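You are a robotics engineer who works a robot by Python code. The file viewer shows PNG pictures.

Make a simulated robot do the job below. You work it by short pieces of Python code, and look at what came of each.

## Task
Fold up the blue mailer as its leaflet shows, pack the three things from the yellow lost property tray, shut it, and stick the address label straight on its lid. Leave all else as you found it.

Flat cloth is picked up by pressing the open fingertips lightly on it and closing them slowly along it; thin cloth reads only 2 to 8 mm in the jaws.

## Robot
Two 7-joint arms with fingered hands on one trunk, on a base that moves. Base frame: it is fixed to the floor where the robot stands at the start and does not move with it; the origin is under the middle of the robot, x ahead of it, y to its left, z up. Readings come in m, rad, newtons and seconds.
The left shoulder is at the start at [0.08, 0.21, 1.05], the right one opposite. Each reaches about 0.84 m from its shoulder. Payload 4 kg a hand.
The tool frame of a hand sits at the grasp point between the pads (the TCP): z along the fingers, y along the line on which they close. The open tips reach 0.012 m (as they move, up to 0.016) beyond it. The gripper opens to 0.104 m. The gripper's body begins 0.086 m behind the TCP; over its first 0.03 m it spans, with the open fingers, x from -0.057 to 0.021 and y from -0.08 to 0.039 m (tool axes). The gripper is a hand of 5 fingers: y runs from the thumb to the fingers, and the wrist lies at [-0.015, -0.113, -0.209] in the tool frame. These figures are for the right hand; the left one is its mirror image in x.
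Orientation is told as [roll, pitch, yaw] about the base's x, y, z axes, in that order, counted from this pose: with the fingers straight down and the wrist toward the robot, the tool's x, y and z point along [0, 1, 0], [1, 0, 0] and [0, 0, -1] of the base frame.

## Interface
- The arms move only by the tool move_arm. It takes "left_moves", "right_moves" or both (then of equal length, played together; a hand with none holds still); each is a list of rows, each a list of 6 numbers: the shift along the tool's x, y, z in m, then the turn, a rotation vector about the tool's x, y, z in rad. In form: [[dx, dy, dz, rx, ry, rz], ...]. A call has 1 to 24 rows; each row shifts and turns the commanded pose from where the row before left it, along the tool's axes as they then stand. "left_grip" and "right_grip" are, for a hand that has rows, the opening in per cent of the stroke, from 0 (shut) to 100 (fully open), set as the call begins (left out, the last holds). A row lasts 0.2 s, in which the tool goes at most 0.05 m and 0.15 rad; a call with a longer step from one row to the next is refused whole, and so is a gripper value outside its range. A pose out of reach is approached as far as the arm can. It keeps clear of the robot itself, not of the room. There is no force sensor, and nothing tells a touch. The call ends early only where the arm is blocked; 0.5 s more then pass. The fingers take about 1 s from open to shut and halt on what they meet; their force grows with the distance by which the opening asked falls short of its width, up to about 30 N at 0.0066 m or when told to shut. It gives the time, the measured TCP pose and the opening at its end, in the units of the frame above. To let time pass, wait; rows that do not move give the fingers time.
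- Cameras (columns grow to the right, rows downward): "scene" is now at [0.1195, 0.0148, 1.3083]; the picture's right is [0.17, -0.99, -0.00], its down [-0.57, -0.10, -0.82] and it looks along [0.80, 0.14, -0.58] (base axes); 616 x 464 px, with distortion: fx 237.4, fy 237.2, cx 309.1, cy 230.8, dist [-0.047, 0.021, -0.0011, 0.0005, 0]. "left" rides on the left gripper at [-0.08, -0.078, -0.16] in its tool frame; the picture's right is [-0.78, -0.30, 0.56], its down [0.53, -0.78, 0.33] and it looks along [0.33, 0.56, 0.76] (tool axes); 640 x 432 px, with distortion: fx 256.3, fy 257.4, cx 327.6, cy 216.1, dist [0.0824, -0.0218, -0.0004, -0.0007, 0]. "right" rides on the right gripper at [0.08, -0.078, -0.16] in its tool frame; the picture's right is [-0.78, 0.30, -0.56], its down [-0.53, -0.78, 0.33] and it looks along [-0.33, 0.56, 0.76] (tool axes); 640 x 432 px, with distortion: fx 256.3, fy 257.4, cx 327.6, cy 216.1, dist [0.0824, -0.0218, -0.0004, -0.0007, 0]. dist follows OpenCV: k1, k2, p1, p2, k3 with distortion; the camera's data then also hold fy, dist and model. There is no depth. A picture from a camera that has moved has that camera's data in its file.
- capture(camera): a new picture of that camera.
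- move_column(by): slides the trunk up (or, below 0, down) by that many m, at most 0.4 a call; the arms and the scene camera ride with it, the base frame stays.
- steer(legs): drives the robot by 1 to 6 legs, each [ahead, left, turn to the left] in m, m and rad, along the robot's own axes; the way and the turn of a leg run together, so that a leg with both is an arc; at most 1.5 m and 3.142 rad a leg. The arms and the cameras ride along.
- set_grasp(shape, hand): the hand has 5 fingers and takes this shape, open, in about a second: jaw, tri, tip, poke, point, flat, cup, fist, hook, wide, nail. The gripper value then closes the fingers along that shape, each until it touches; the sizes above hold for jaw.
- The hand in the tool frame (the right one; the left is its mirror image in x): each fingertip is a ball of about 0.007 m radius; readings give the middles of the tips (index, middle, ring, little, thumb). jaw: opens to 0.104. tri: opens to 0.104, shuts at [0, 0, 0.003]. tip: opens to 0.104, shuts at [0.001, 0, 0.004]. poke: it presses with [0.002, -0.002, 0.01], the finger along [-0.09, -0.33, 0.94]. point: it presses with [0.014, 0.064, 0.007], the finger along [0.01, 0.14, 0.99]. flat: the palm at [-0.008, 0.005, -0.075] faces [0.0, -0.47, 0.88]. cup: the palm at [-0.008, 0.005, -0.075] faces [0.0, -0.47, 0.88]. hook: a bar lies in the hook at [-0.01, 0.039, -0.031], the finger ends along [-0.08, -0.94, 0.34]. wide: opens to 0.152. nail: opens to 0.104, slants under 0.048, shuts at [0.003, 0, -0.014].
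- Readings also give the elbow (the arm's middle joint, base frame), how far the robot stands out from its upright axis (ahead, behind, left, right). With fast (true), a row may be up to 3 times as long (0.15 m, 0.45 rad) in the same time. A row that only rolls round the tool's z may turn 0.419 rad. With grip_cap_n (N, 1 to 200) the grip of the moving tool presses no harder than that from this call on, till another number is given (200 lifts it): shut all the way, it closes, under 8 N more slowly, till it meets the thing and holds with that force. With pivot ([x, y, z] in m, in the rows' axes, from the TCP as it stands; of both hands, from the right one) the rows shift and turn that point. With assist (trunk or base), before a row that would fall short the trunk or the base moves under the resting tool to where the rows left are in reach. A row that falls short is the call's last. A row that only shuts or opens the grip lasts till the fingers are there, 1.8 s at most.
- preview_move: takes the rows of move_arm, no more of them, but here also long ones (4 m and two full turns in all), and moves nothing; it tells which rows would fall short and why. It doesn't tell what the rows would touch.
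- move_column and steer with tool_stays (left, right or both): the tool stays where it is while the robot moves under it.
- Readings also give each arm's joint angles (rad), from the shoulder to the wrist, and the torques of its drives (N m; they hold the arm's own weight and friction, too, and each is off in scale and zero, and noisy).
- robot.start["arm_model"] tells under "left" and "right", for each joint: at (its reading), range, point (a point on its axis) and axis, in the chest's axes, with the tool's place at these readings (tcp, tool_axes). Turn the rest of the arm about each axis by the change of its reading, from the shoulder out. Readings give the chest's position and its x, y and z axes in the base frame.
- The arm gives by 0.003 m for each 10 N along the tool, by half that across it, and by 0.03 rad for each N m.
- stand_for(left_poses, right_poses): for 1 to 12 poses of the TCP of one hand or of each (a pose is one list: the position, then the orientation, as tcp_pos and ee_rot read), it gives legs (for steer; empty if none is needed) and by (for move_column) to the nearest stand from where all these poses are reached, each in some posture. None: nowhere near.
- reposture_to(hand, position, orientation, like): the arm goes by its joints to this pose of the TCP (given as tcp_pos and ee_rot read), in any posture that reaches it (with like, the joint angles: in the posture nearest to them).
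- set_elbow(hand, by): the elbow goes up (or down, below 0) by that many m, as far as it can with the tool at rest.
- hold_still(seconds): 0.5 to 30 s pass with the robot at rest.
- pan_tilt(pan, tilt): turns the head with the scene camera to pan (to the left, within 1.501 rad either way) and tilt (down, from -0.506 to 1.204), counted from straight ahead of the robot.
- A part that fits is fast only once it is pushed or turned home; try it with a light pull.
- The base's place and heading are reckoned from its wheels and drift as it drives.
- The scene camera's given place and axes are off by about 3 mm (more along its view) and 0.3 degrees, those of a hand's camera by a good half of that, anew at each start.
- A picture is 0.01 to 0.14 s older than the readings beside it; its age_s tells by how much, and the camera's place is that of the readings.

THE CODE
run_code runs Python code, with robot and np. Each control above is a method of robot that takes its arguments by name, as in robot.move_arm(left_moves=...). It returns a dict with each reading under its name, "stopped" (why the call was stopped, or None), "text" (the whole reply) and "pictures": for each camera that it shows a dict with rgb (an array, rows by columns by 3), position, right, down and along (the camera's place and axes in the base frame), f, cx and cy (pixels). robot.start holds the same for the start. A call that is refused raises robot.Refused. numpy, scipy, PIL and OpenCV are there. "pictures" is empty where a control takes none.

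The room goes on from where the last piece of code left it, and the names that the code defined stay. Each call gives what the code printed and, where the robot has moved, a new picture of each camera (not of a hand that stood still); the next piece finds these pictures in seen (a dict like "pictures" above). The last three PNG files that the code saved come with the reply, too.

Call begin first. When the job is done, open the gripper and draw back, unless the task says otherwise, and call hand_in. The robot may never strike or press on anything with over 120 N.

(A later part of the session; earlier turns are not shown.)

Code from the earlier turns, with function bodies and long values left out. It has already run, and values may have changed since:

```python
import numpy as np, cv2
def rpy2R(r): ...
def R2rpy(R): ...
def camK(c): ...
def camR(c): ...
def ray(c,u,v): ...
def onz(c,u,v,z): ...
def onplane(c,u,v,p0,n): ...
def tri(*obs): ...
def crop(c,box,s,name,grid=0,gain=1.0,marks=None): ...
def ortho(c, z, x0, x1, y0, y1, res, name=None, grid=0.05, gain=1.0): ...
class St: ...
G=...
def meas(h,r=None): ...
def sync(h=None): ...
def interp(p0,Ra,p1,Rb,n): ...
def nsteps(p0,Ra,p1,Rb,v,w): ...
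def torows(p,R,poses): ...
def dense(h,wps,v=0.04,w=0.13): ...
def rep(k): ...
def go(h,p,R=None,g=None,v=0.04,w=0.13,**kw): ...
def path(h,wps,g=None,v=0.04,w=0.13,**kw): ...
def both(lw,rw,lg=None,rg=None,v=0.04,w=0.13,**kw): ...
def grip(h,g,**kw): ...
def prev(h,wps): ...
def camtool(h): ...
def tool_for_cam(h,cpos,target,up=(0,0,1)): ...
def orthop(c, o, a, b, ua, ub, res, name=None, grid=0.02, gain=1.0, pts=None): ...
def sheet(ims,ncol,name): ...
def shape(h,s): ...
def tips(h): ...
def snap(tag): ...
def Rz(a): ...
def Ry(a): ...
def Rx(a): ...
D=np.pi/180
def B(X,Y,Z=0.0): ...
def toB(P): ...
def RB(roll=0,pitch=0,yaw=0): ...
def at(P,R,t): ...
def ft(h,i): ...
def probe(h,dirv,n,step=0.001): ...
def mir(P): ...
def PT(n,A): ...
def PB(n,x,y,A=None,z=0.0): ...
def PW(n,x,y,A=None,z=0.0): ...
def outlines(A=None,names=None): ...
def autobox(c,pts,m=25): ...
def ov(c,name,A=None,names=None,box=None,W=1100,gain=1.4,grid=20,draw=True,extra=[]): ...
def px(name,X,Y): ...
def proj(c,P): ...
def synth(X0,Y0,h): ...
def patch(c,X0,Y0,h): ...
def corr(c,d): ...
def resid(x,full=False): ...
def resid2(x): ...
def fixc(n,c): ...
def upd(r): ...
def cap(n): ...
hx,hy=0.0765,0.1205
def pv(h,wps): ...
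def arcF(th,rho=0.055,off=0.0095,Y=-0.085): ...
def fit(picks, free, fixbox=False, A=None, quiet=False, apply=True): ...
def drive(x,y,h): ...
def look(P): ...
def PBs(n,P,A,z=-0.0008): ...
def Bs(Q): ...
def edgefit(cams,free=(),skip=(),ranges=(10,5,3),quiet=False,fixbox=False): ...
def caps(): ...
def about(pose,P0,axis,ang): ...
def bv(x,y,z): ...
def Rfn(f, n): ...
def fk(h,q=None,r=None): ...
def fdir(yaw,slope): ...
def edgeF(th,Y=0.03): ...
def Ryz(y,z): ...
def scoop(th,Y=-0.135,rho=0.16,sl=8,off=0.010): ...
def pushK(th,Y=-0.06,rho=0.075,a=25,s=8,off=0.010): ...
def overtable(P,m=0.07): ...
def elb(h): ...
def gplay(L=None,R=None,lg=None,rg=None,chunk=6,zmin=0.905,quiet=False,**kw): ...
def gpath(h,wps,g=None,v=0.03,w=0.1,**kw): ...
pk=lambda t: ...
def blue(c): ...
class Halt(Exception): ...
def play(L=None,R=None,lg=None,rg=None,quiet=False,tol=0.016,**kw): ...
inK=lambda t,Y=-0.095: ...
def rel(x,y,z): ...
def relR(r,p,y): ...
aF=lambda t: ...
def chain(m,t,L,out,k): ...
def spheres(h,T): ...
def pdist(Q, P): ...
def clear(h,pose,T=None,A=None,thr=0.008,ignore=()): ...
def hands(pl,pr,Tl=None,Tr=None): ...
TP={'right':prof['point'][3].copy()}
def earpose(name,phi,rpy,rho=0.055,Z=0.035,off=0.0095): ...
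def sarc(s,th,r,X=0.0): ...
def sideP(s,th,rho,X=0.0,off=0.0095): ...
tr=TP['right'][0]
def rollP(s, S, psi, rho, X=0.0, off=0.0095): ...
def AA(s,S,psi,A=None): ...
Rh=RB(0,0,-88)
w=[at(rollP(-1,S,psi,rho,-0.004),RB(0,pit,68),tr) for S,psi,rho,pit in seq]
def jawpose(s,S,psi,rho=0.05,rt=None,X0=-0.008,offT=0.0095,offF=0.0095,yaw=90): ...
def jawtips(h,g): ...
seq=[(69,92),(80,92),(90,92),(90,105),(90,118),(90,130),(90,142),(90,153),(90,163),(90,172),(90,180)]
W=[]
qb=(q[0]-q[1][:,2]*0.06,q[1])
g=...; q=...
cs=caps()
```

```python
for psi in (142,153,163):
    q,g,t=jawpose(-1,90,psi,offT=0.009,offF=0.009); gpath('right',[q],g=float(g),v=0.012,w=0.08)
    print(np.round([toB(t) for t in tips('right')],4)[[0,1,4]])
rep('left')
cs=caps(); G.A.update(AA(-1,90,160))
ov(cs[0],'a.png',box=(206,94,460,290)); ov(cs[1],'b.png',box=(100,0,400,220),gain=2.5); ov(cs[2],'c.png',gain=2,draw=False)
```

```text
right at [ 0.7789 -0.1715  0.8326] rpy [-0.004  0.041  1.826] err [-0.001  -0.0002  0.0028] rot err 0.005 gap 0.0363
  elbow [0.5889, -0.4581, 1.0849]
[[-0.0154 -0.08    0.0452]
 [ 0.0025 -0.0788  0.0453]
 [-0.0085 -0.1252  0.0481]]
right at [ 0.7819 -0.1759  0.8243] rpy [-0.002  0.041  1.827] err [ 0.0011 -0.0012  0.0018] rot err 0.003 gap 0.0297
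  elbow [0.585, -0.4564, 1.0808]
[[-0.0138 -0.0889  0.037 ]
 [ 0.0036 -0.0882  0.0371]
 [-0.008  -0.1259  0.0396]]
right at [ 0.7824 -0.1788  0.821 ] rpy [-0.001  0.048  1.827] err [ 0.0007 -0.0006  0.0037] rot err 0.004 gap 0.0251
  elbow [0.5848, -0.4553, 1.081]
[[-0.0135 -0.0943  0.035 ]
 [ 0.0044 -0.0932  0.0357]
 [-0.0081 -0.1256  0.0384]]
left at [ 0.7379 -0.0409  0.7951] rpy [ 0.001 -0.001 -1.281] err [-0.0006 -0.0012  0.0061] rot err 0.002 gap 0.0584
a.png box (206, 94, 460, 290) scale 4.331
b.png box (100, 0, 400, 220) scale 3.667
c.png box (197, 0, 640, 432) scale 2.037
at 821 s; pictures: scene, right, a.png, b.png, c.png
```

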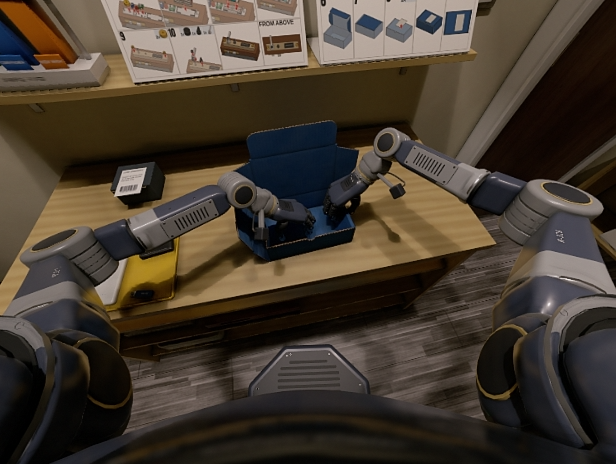

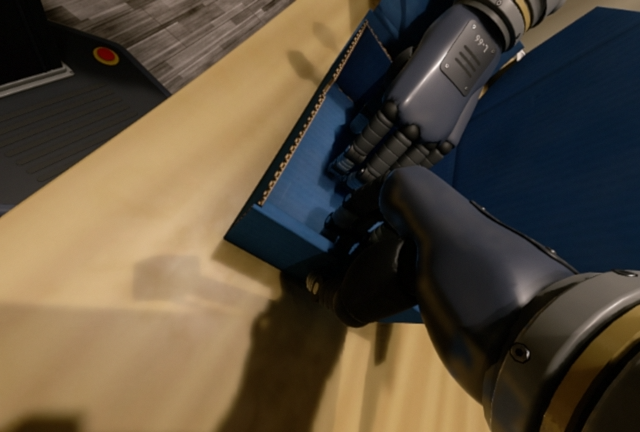

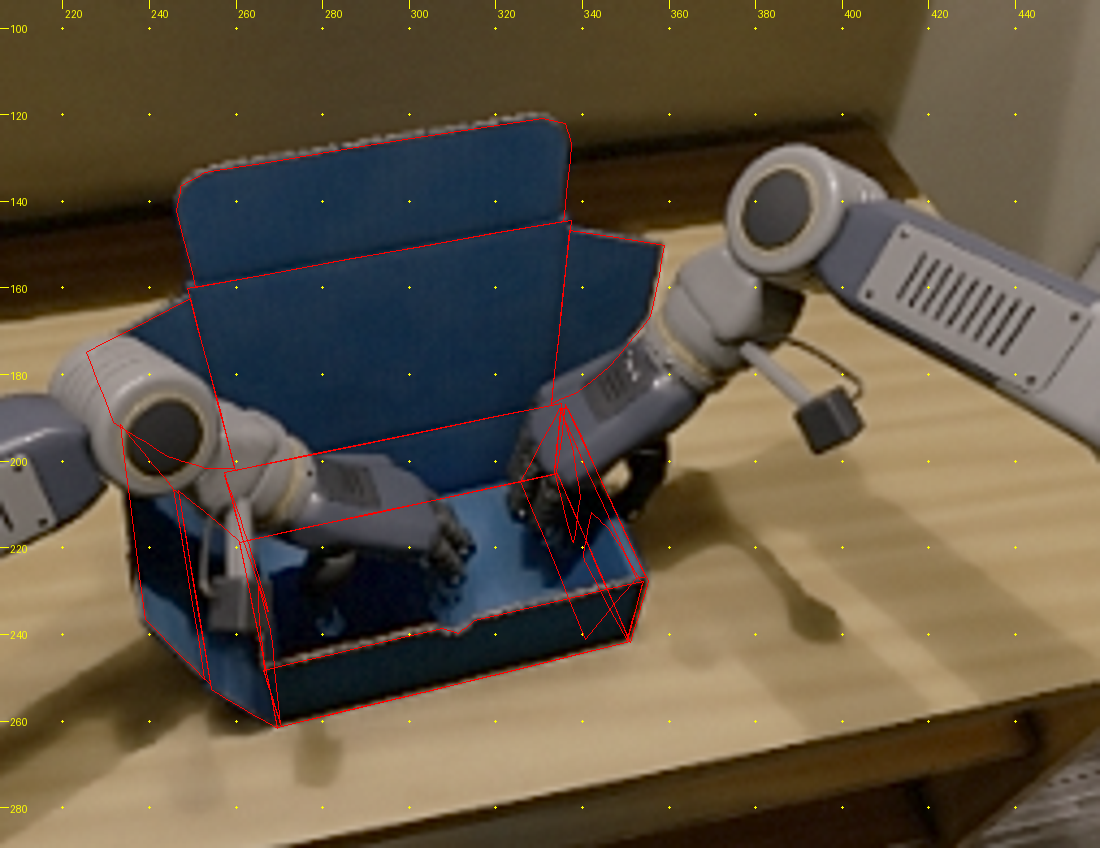

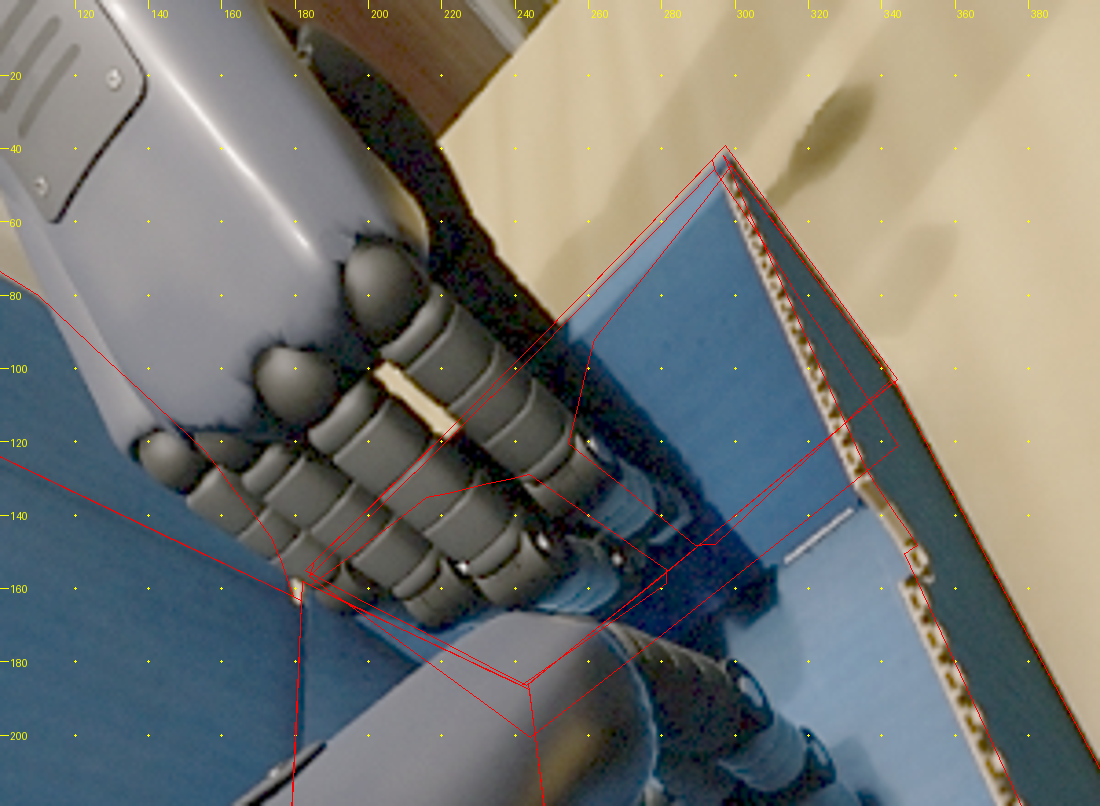

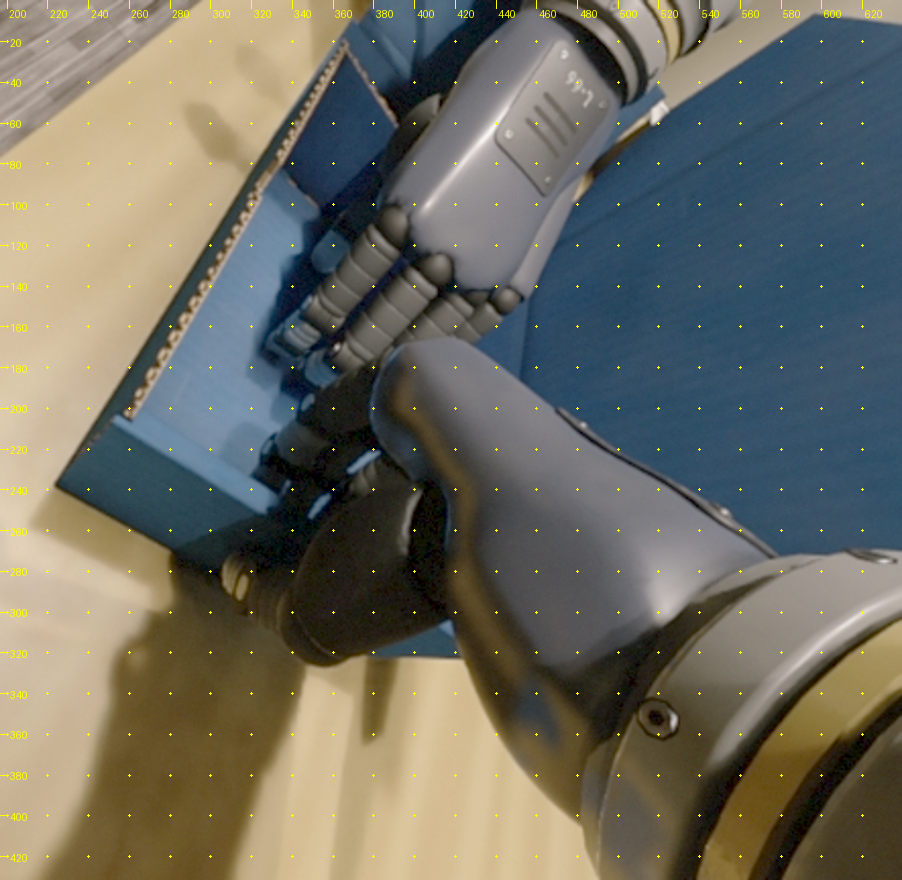

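```python
for psi in (172,180):
    q,g,t=jawpose(-1,90,psi,offT=0.008,offF=0.009); gpath('right',[q],g=float(g),v=0.012,w=0.08)
    print(g,np.round([toB(t) for t in tips('right')],4)[[0,1,4]])
grip('right',0,grip_cap_n=30)
robot.hold_still(seconds=2); sync() if False else None
print(np.round([toB(t) for t in tips('right')],4)[[0,1,4]])
rep('left')
cs=caps(); G.A.update(AA(-1,90,180)); G.A['eFR']=90; G.A['eKR']=90
ov(cs[0],'a.png',box=(206,94,460,290)); ov(cs[1],'b.png',box=(100,0,400,220),gain=2.5); ov(cs[2],'c.png',gain=2,draw=False)
```

```text
right at [ 0.7826 -0.1787  0.8213] rpy [0.    0.058 1.836] err [0.0001 0.0025 0.0076] rot err 0.012 gap 0.0207
  elbow [0.5894, -0.456, 1.0849]
14.82793186560153 [[-0.0137 -0.0951  0.0346]
 [ 0.0031 -0.0941  0.0343]
 [-0.0071 -0.1255  0.0377]]
right at [ 0.7822 -0.1792  0.8215] rpy [-0.004  0.083  1.837] err [-0.0011  0.0051  0.0098] rot err 0.025 gap 0.0204
  elbow [0.5909, -0.4553, 1.0839]
8.300581342493238 [[-0.0142 -0.0956  0.0344]
 [ 0.003  -0.0942  0.0347]
 [-0.0076 -0.1259  0.0382]]
right at [ 0.7822 -0.1793  0.8215] rpy [-0.004  0.083  1.837] err [-0.0011  0.005   0.0098] rot err 0.025 gap 0.0204
[[-0.0142 -0.0957  0.0344]
 [ 0.003  -0.0943  0.0347]
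 [-0.0076 -0.126   0.0382]]
left at [ 0.7368 -0.0409  0.7953] rpy [ 0.001 -0.002 -1.281] err [-0.0017 -0.0012  0.0063] rot err 0.003 gap 0.0589
a.png box (206, 94, 460, 290) scale 4.331
b.png box (100, 0, 400, 220) scale 3.667
c.png box (199, 0, 640, 432) scale 2.037
at 824 s; pictures: scene, right, a.png, b.png, c.png
```

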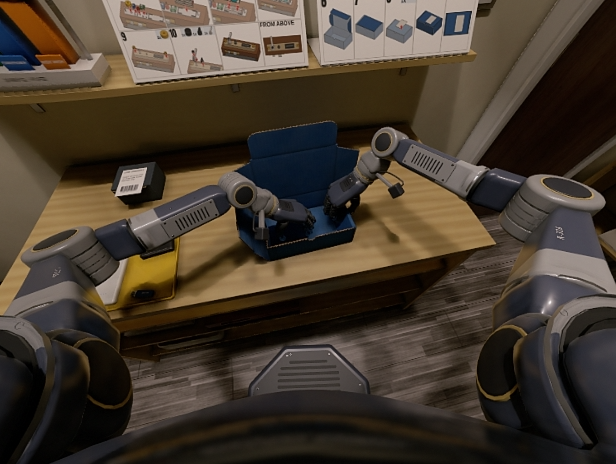

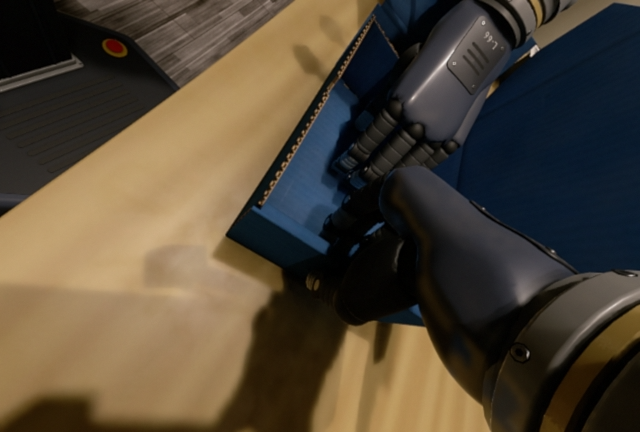

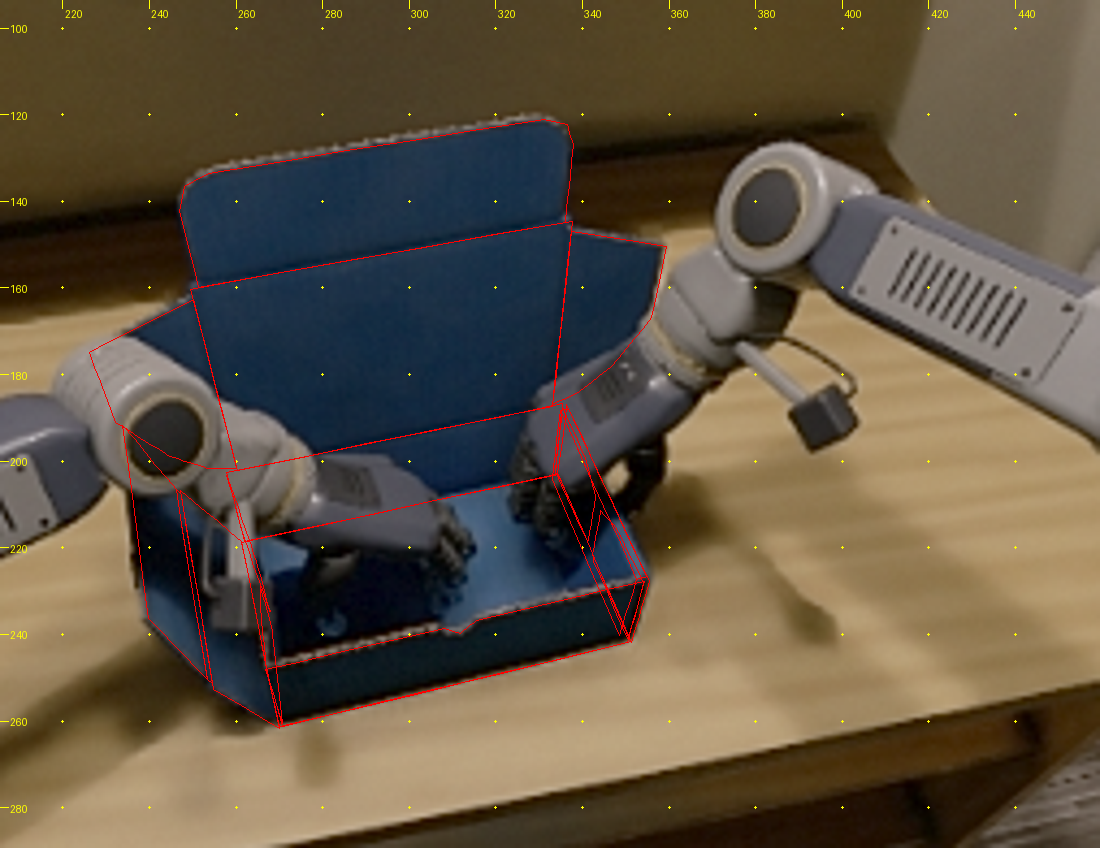

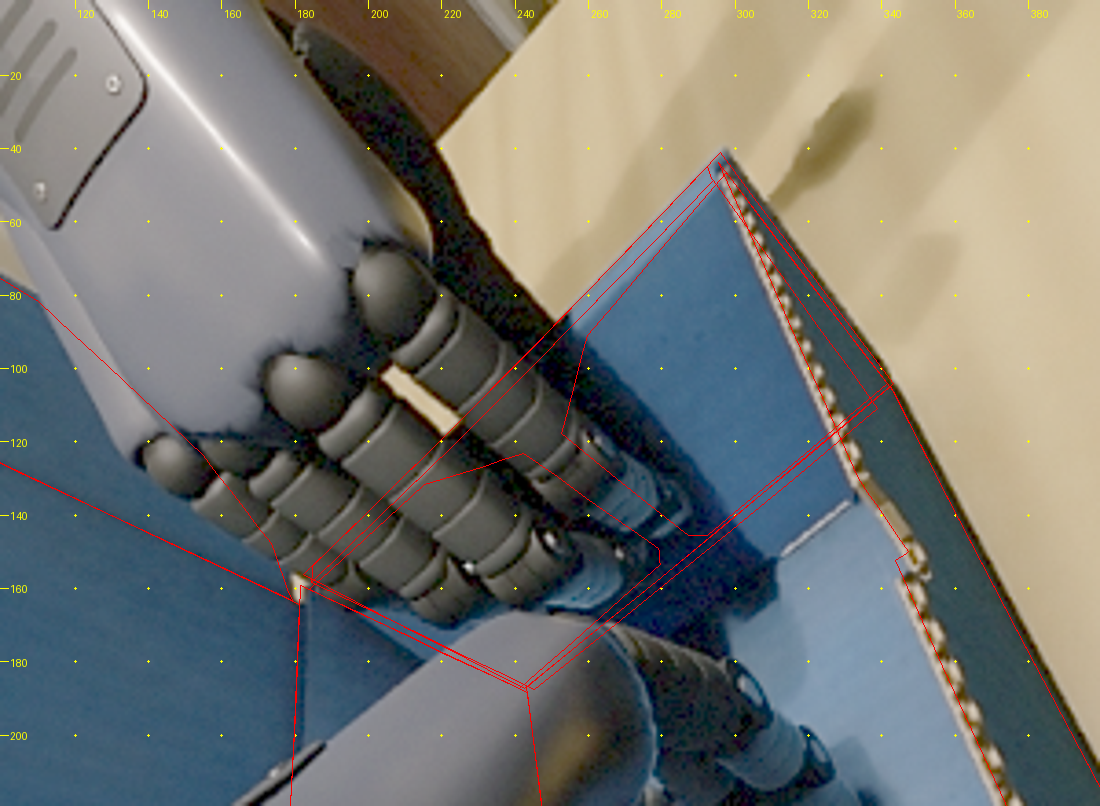

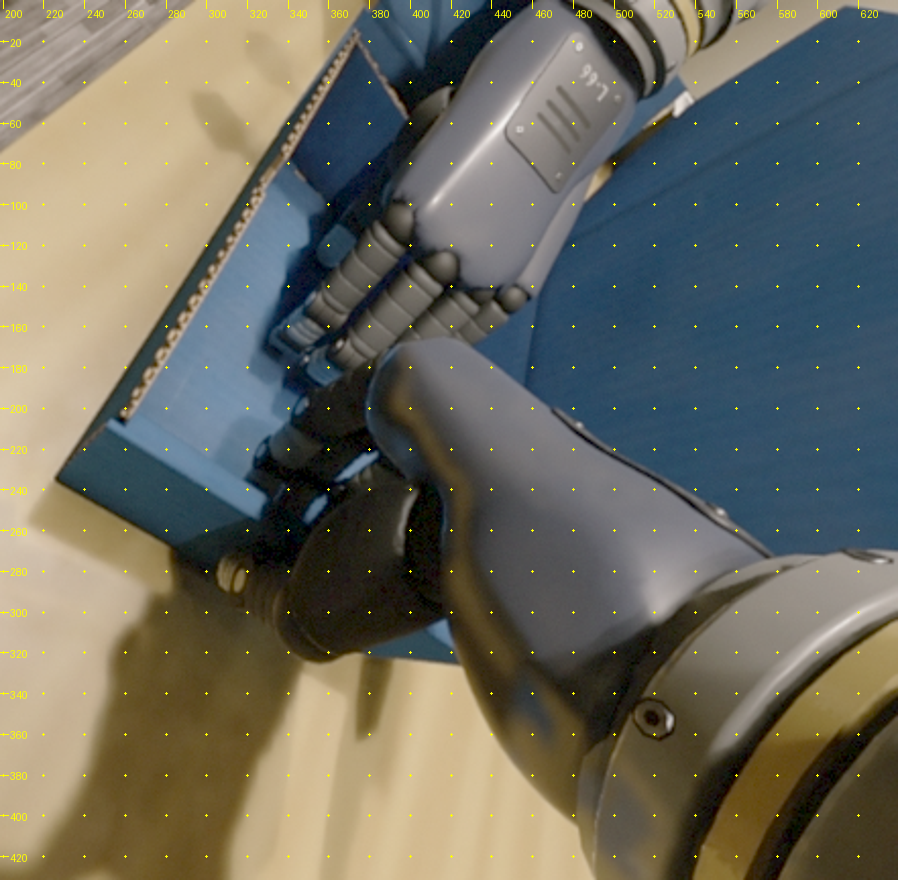

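```python
R_=RB(0,3,90)
for z,y in ((0.034,-0.114),(0.038,-0.114),(0.041,-0.115),(0.043,-0.116)):
    go('right',B(-0.008,y,z),R_,v=0.005)
    print(z,np.round([toB(t) for t in tips('right')],4)[[0,1,4]].tolist())
cs=caps()
ov(cs[1],'b.png',box=(200,20,380,200),gain=2.5)
```

```text
right at [ 0.7823 -0.1806  0.8208] rpy [-0.002  0.047  1.836] err [-0.0004  0.0015  0.0038] rot err 0.010 gap 0.0186
0.034 [[-0.0141, -0.098, 0.034], [0.0021, -0.0959, 0.0341], [-0.0075, -0.1254, 0.036]]
right at [ 0.7817 -0.1819  0.8221] rpy [-0.001  0.051  1.833] err [-0.001   0.0002  0.0011] rot err 0.006 gap 0.0182
0.038 [[-0.015, -0.0991, 0.0352], [0.0018, -0.0986, 0.0363], [-0.0084, -0.1266, 0.0374]]
right at [ 0.782  -0.1837  0.8232] rpy [0.001 0.055 1.834] err [-0.001  -0.0006 -0.0008] rot err 0.007 gap 0.0147
0.041 [[-0.0142, -0.1037, 0.0367], [0.0021, -0.1043, 0.037], [-0.0091, -0.1262, 0.0401]]
right at [ 0.7813 -0.1822  0.8241] rpy [0.002 0.052 1.834] err [-0.0019  0.0018 -0.0019] rot err 0.007 gap 0.0111
0.043 [[-0.0158, -0.103, 0.0376], [0.0013, -0.1025, 0.0379], [-0.0102, -0.1223, 0.041]]
b.png box (200, 20, 380, 200) scale 4.889
at 827 s; pictures: scene, right, b.png
```

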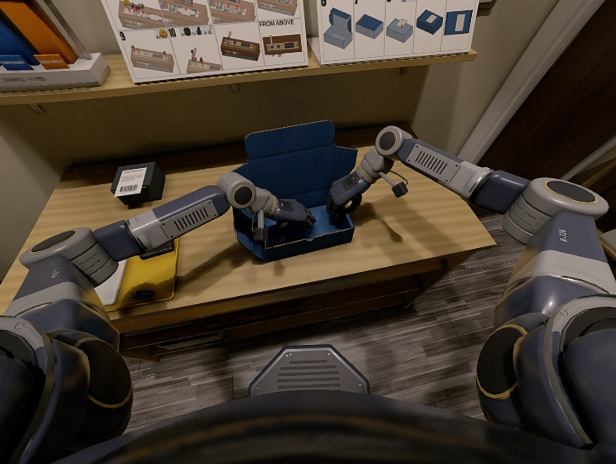

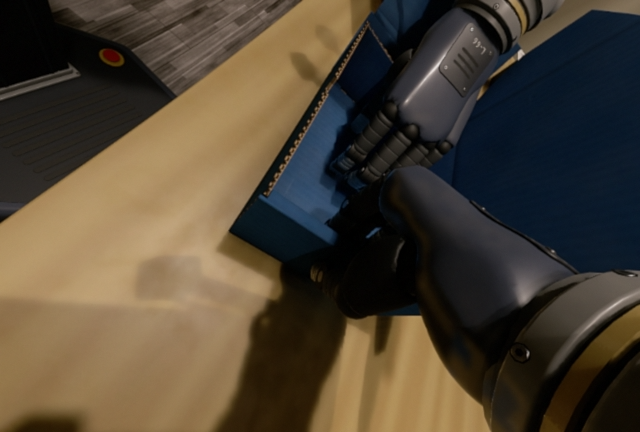

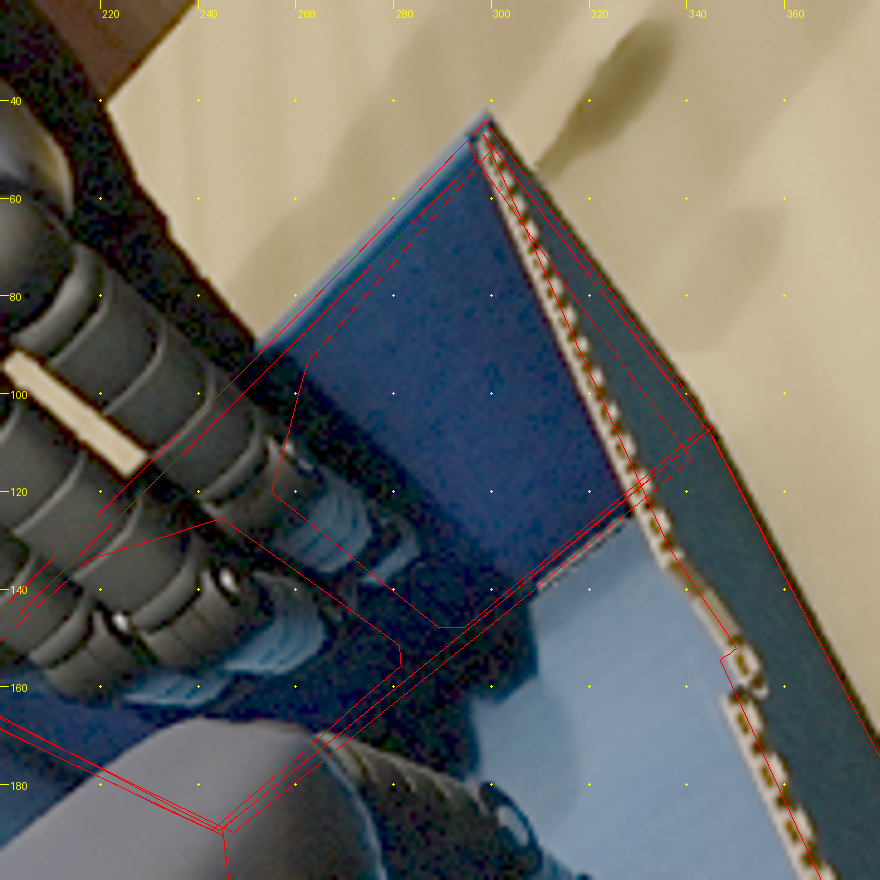

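```python
for z,y in ((0.041,-0.114),(0.037,-0.113),(0.034,-0.113),(0.039,-0.113)):
    go('right',B(-0.008,y,z),R_,v=0.005)
    print(z,np.round([toB(t) for t in tips('right')],4)[[0,1,4]].tolist())
robot.hold_still(seconds=6)
cs=caps()
ov(cs[1],'a.png',box=(200,20,380,200),gain=2.5,draw=False)
grip('right',30)
print(np.round([toB(t) for t in tips('right')],4)[[0,1,4]].tolist())
cs=caps()
ov(cs[1],'b.png',box=(200,20,380,200),gain=2.5,draw=False)
```

```text
right at [ 0.783  -0.1827  0.823 ] rpy [0.    0.052 1.834] err [ 0.0003 -0.0006 -0.001 ] rot err 0.007 gap 0.0111
0.041 [[-0.0137, -0.1052, 0.0362], [0.0029, -0.1034, 0.0368], [-0.0087, -0.1232, 0.0399]]
right at [ 0.7823 -0.1804  0.821 ] rpy [-0.002  0.053  1.833] err [-0.0002  0.0007  0.001 ] rot err 0.006 gap 0.0111
0.037 [[-0.0138, -0.1028, 0.0342], [0.0028, -0.101, 0.0348], [-0.0088, -0.1208, 0.0379]]
right at [ 0.7821 -0.1802  0.8207] rpy [-0.004  0.051  1.835] err [-0.0004  0.0009  0.0037] rot err 0.009 gap 0.0111
0.034 [[-0.014, -0.1025, 0.0339], [0.0032, -0.1022, 0.0356], [-0.0075, -0.1201, 0.0371]]
right at [ 0.7819 -0.1803  0.8212] rpy [-0.002  0.052  1.835] err [-0.0006  0.0008 -0.0008] rot err 0.008 gap 0.011
0.039 [[-0.0142, -0.1026, 0.0344], [0.003, -0.1023, 0.0361], [-0.0078, -0.1202, 0.0376]]
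a.png box (200, 20, 380, 200) scale 4.889
right at [ 0.7809 -0.1796  0.8218] rpy [0.001 0.052 1.835] err [-0.0016  0.0015 -0.0002] rot err 0.008 gap 0.03
[[-0.0157, -0.0895, 0.033], [0.0019, -0.0899, 0.0333], [-0.0093, -0.135, 0.0372]]
b.png box (200, 20, 380, 200) scale 4.889
at 836 s; pictures: scene, right, a.png, b.png
```

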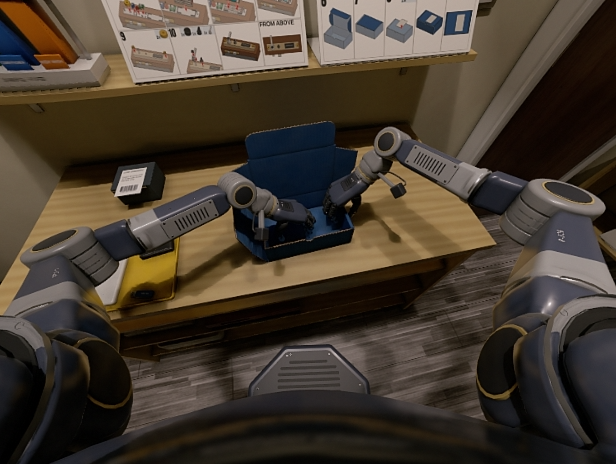

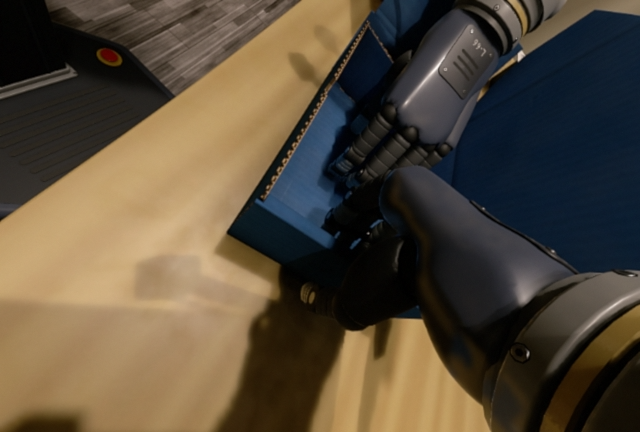

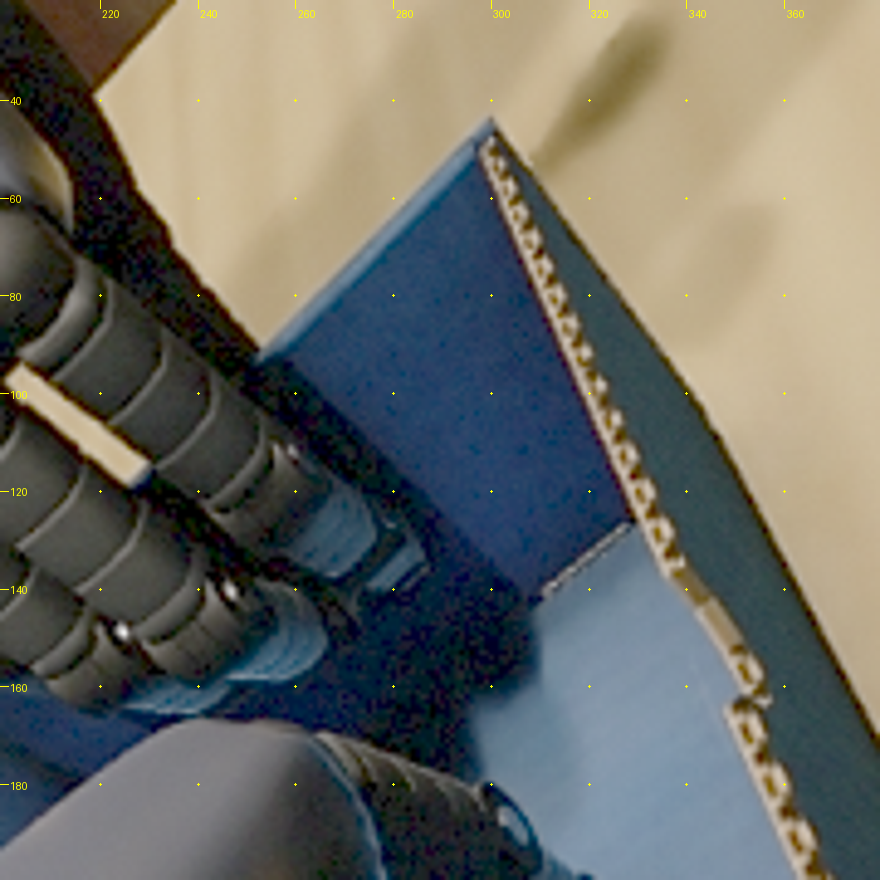

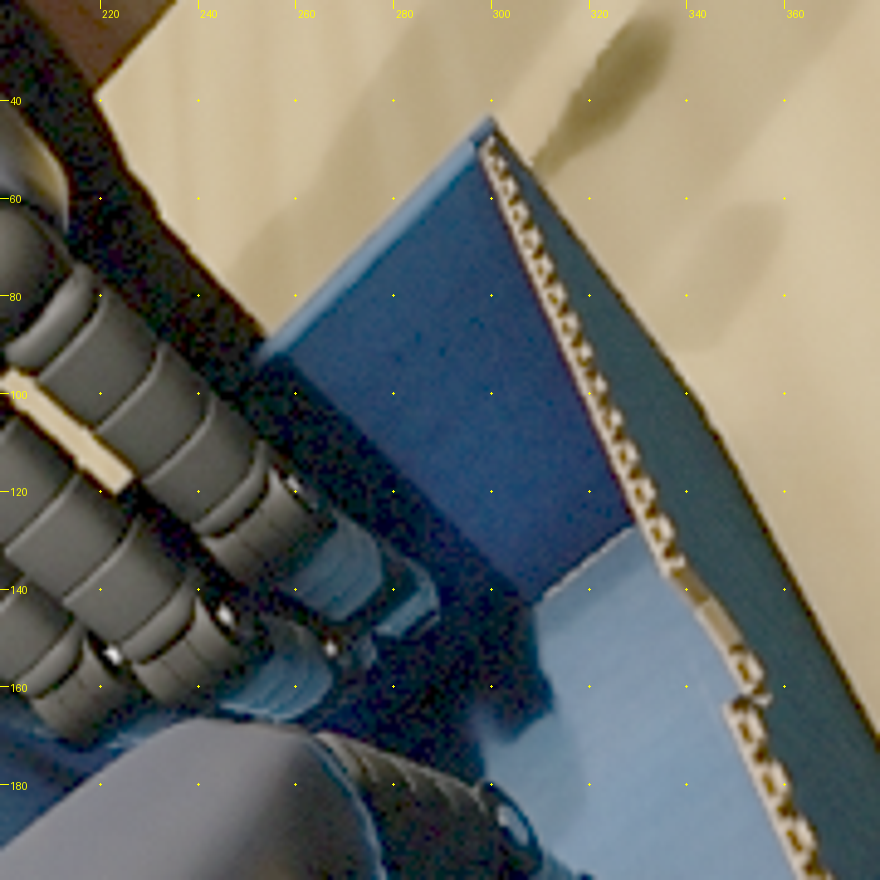

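```python
grip('right',45)
gpath('right',[(B(-0.008,-0.113,0.12),R_),(B(-0.02,-0.16,0.20),RB(0,-10,80))],v=0.03)
go('left',B(-0.015,0.035,0.06),Rh,v=0.02)
cs=caps()
ov(cs[1],'b.png',box=(150,40,420,280),gain=2.5,draw=False)
G.A.update(AA(-1,90,178))
edgefit(cs,free=('SL','K'),skip=('F','eFL','eFR','eKR','base'),ranges=(10,5,3))
ov(cs[0],'a.png',box=(206,94,460,290)); ov(cs[2],'c.png',gain=2)
```

```text
right at [ 0.7809 -0.1797  0.8217] rpy [0.001 0.052 1.835] err [-0.0016  0.0014 -0.0003] rot err 0.008 gap 0.0463
right at [ 0.7828 -0.2292  0.9862] rpy [-0.003 -0.173  1.66 ] err [0.     0.0004 0.0032] rot err 0.007 gap 0.0463
  elbow [0.5469, -0.5128, 1.1318]
left at [ 0.7359 -0.0416  0.8438] rpy [ 0.002  0.    -1.284] err [-0.0022 -0.0018  0.0008] rot err 0.005 gap 0.061
b.png box (150, 40, 420, 280) scale 3.667
box [ 0.7596 -0.0652  0.2532] {'SL': (65.4, 22), 'K': (87.5, 11)} n 309 med res 0.37
a.png box (206, 94, 460, 290) scale 4.331
c.png box (169, 50, 506, 346) scale 2.973
at 840 s; pictures: scene, right, left, b.png, a.png, c.png
```

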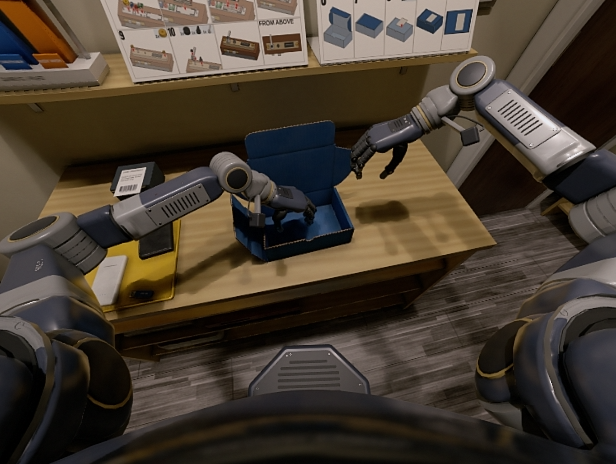

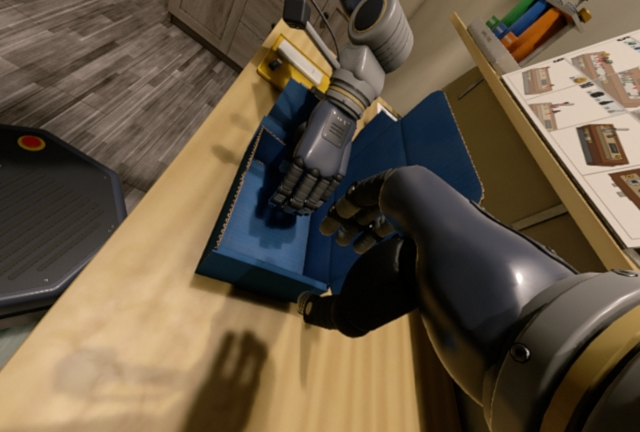

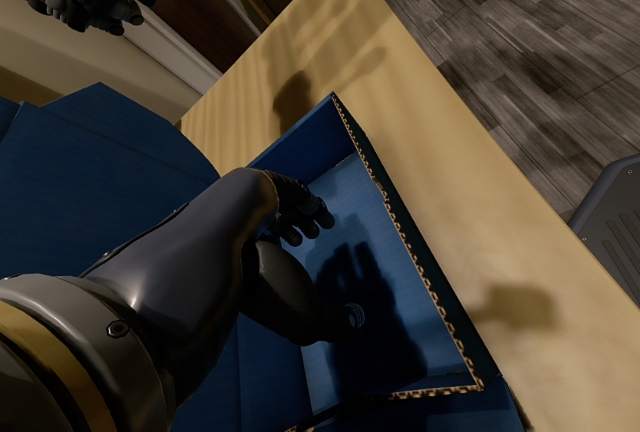

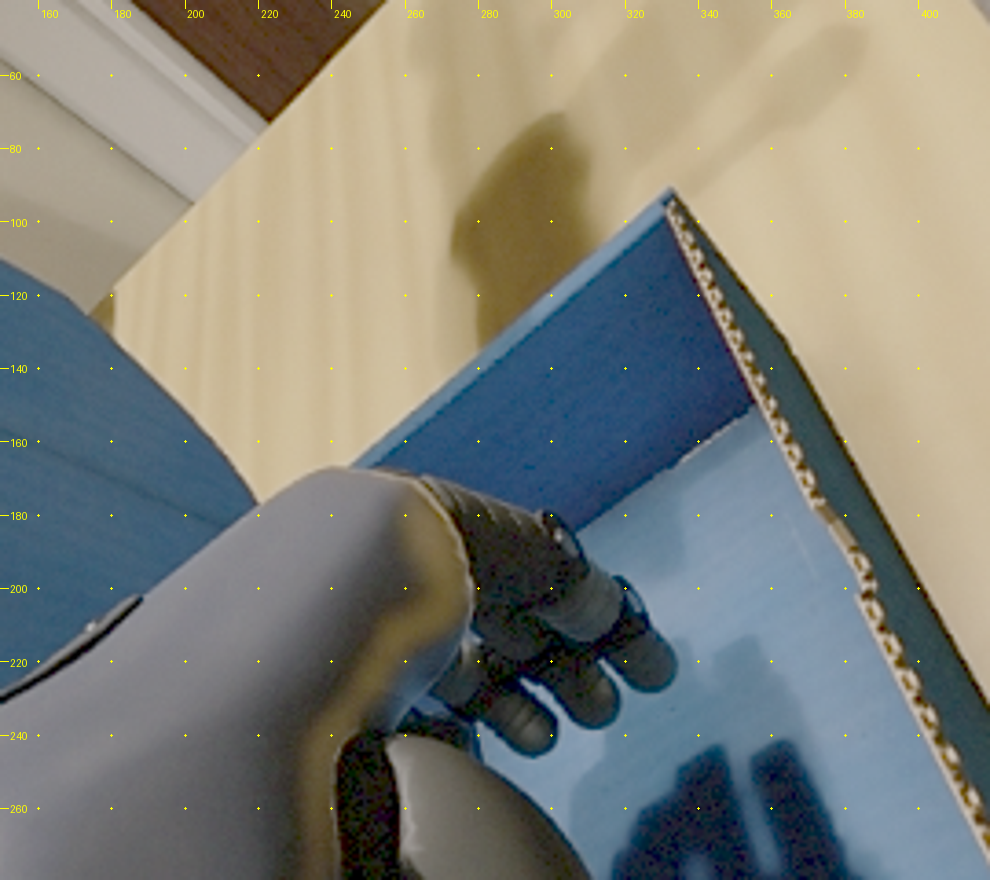

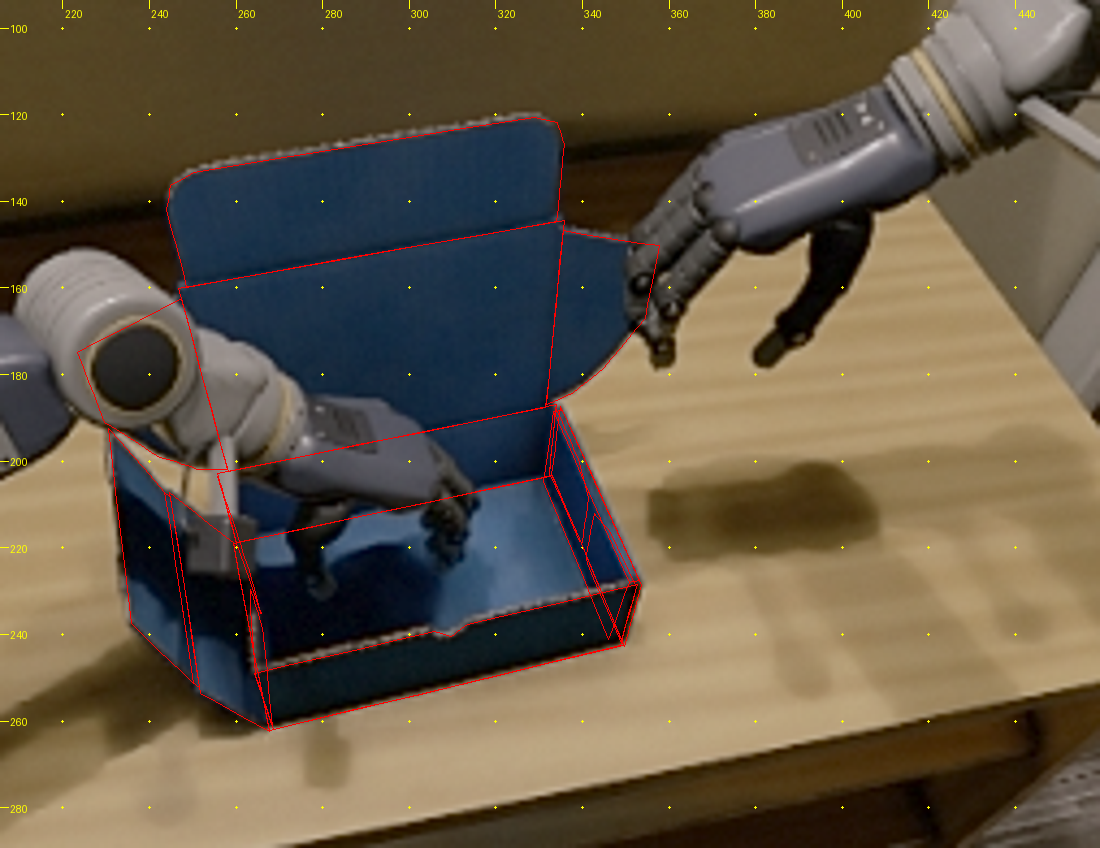

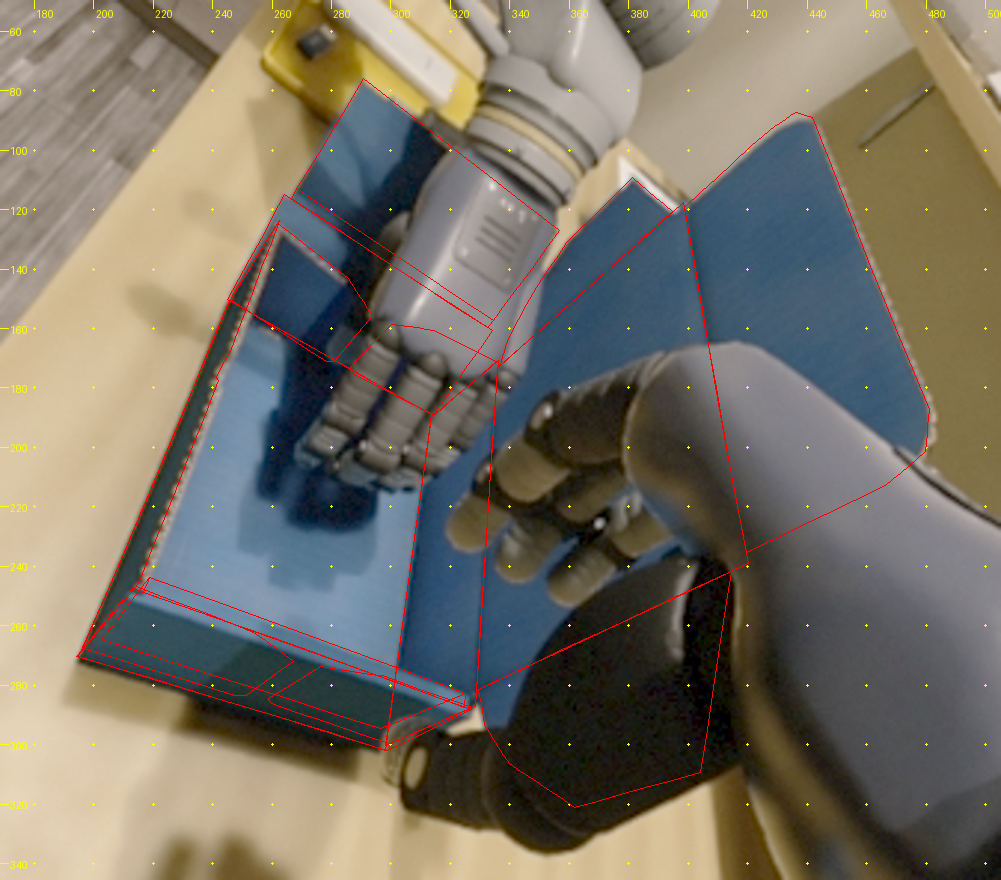

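```python
G.A['eFR']=90; G.A['eKR']=90
gpath('left',[(B(-0.015,0.04,0.2),RB(0,0,-88)),(B(-0.02,0.16,0.22),RB(0,-25,-85))],v=0.04)
R0=RB(0,0,90)
gpath('right',[(B(-0.008,-0.117,0.13),R0),(B(-0.008,-0.117,0.045),R0)],g=40,v=0.03)
grip('right',0,grip_cap_n=25)
go('right',B(-0.008,-0.117,0.042),R0)
shape('left','point')
tl0=TP['left'][0]
cs=caps(); edgefit(cs,free=('SL','rL','IL'),skip=('F','eFL','eFR','eKR','base'),ranges=(10,5,3))
seq=[(62,8,.05,-42),(70,14,.048,-42),(77,18,.045,-45),(84,20,.042,-48),(90,22,.04,-50),(90,35,.044,-48),(90,48,.047,-42),(90,60,.05,-35),(90,72,.05,-25),(90,85,.05,-15),(90,95,.053,-8),(90,105,.055,0),(90,115,.056,8),(89,124,.056,14)]
for yw in (-80,-90):
    w=[at(rollP(1,S,psi,rho,-0.004),RB(0,pit,yw),tl0) for S,psi,rho,pit in seq]
    print(yw,str(pv('left',[at(B(-0.004,0.21,0.13),RB(0,-40,yw),tl0)]+w))[:300])
for q,s_ in zip(w,seq): print(clear('left',q,A=AA(1,s_[0],s_[1])),hands(q,G.cmd['right']))
ov(cs[0],'a.png',box=(150,94,420,290)); ov(cs[1],'b.png',gain=2); ov(cs[2],'c.png',gain=2)
```

```text
left at [0.6975 0.0816 1.0027] rpy [ 0.003 -0.433 -1.232] err [-0.0026 -0.0031 -0.0003] rot err 0.004 gap 0.061
  elbow [0.4078, 0.394, 1.0094]
right at [ 0.7799 -0.1806  0.8291] rpy [ 0.003 -0.004  1.83 ] err [-0.0013 -0.0001  0.0011] rot err 1.830 gap 0.0418
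  elbow [0.5807, -0.4611, 1.0812]
right at [ 0.78   -0.1807  0.8293] rpy [ 0.003 -0.003  1.832] err [-0.0012 -0.0002  0.0013] rot err 1.832 gap 0.0078
right at [ 0.7815 -0.1801  0.8288] rpy [ 0.    -0.003  1.831] err [0.0003 0.0004 0.0038] rot err 1.831 gap 0.004
box [ 0.771 -0.066  0.157] {'SL': (63.1, 47), 'rL': (3.6, 16), 'IL': (10.7, 63)} n 362 med res 0.57
-80 every row is in reach
-90 every row is in reach
['IL/indextip 0'] indextip/palm 242
['IL/indextip 1'] indextip/palm 220
['IL/indextip 2'] indextip/palm 201
['IL/indextip 2'] indextip/palm 185
['IL/indextip 3'] indextip/palm 172
['IL/indextip 3'] indextip/palm 160
['IL/indextip 3'] indextip/palm 148
['IL/indextip 3'] indextip/palm 137
['IL/indextip 3'] thumb1/palm 130
['IL/indextip 3'] thumb1/palm 119
['IL/indextip 3'] thumb1/palm 111
['IL/indextip 3'] thumb1/palm 106
['IL/indextip 3'] cam/cam 95
['F/thumb1 7', 'IL/indextip 3'] cam/cam 85
a.png box (150, 94, 420, 290) scale 4.074
b.png box (174, 118, 495, 387) scale 3.271
c.png box (200, 0, 640, 432) scale 2.037
at 850 s; pictures: scene, right, left, a.png, b.png, c.png
```

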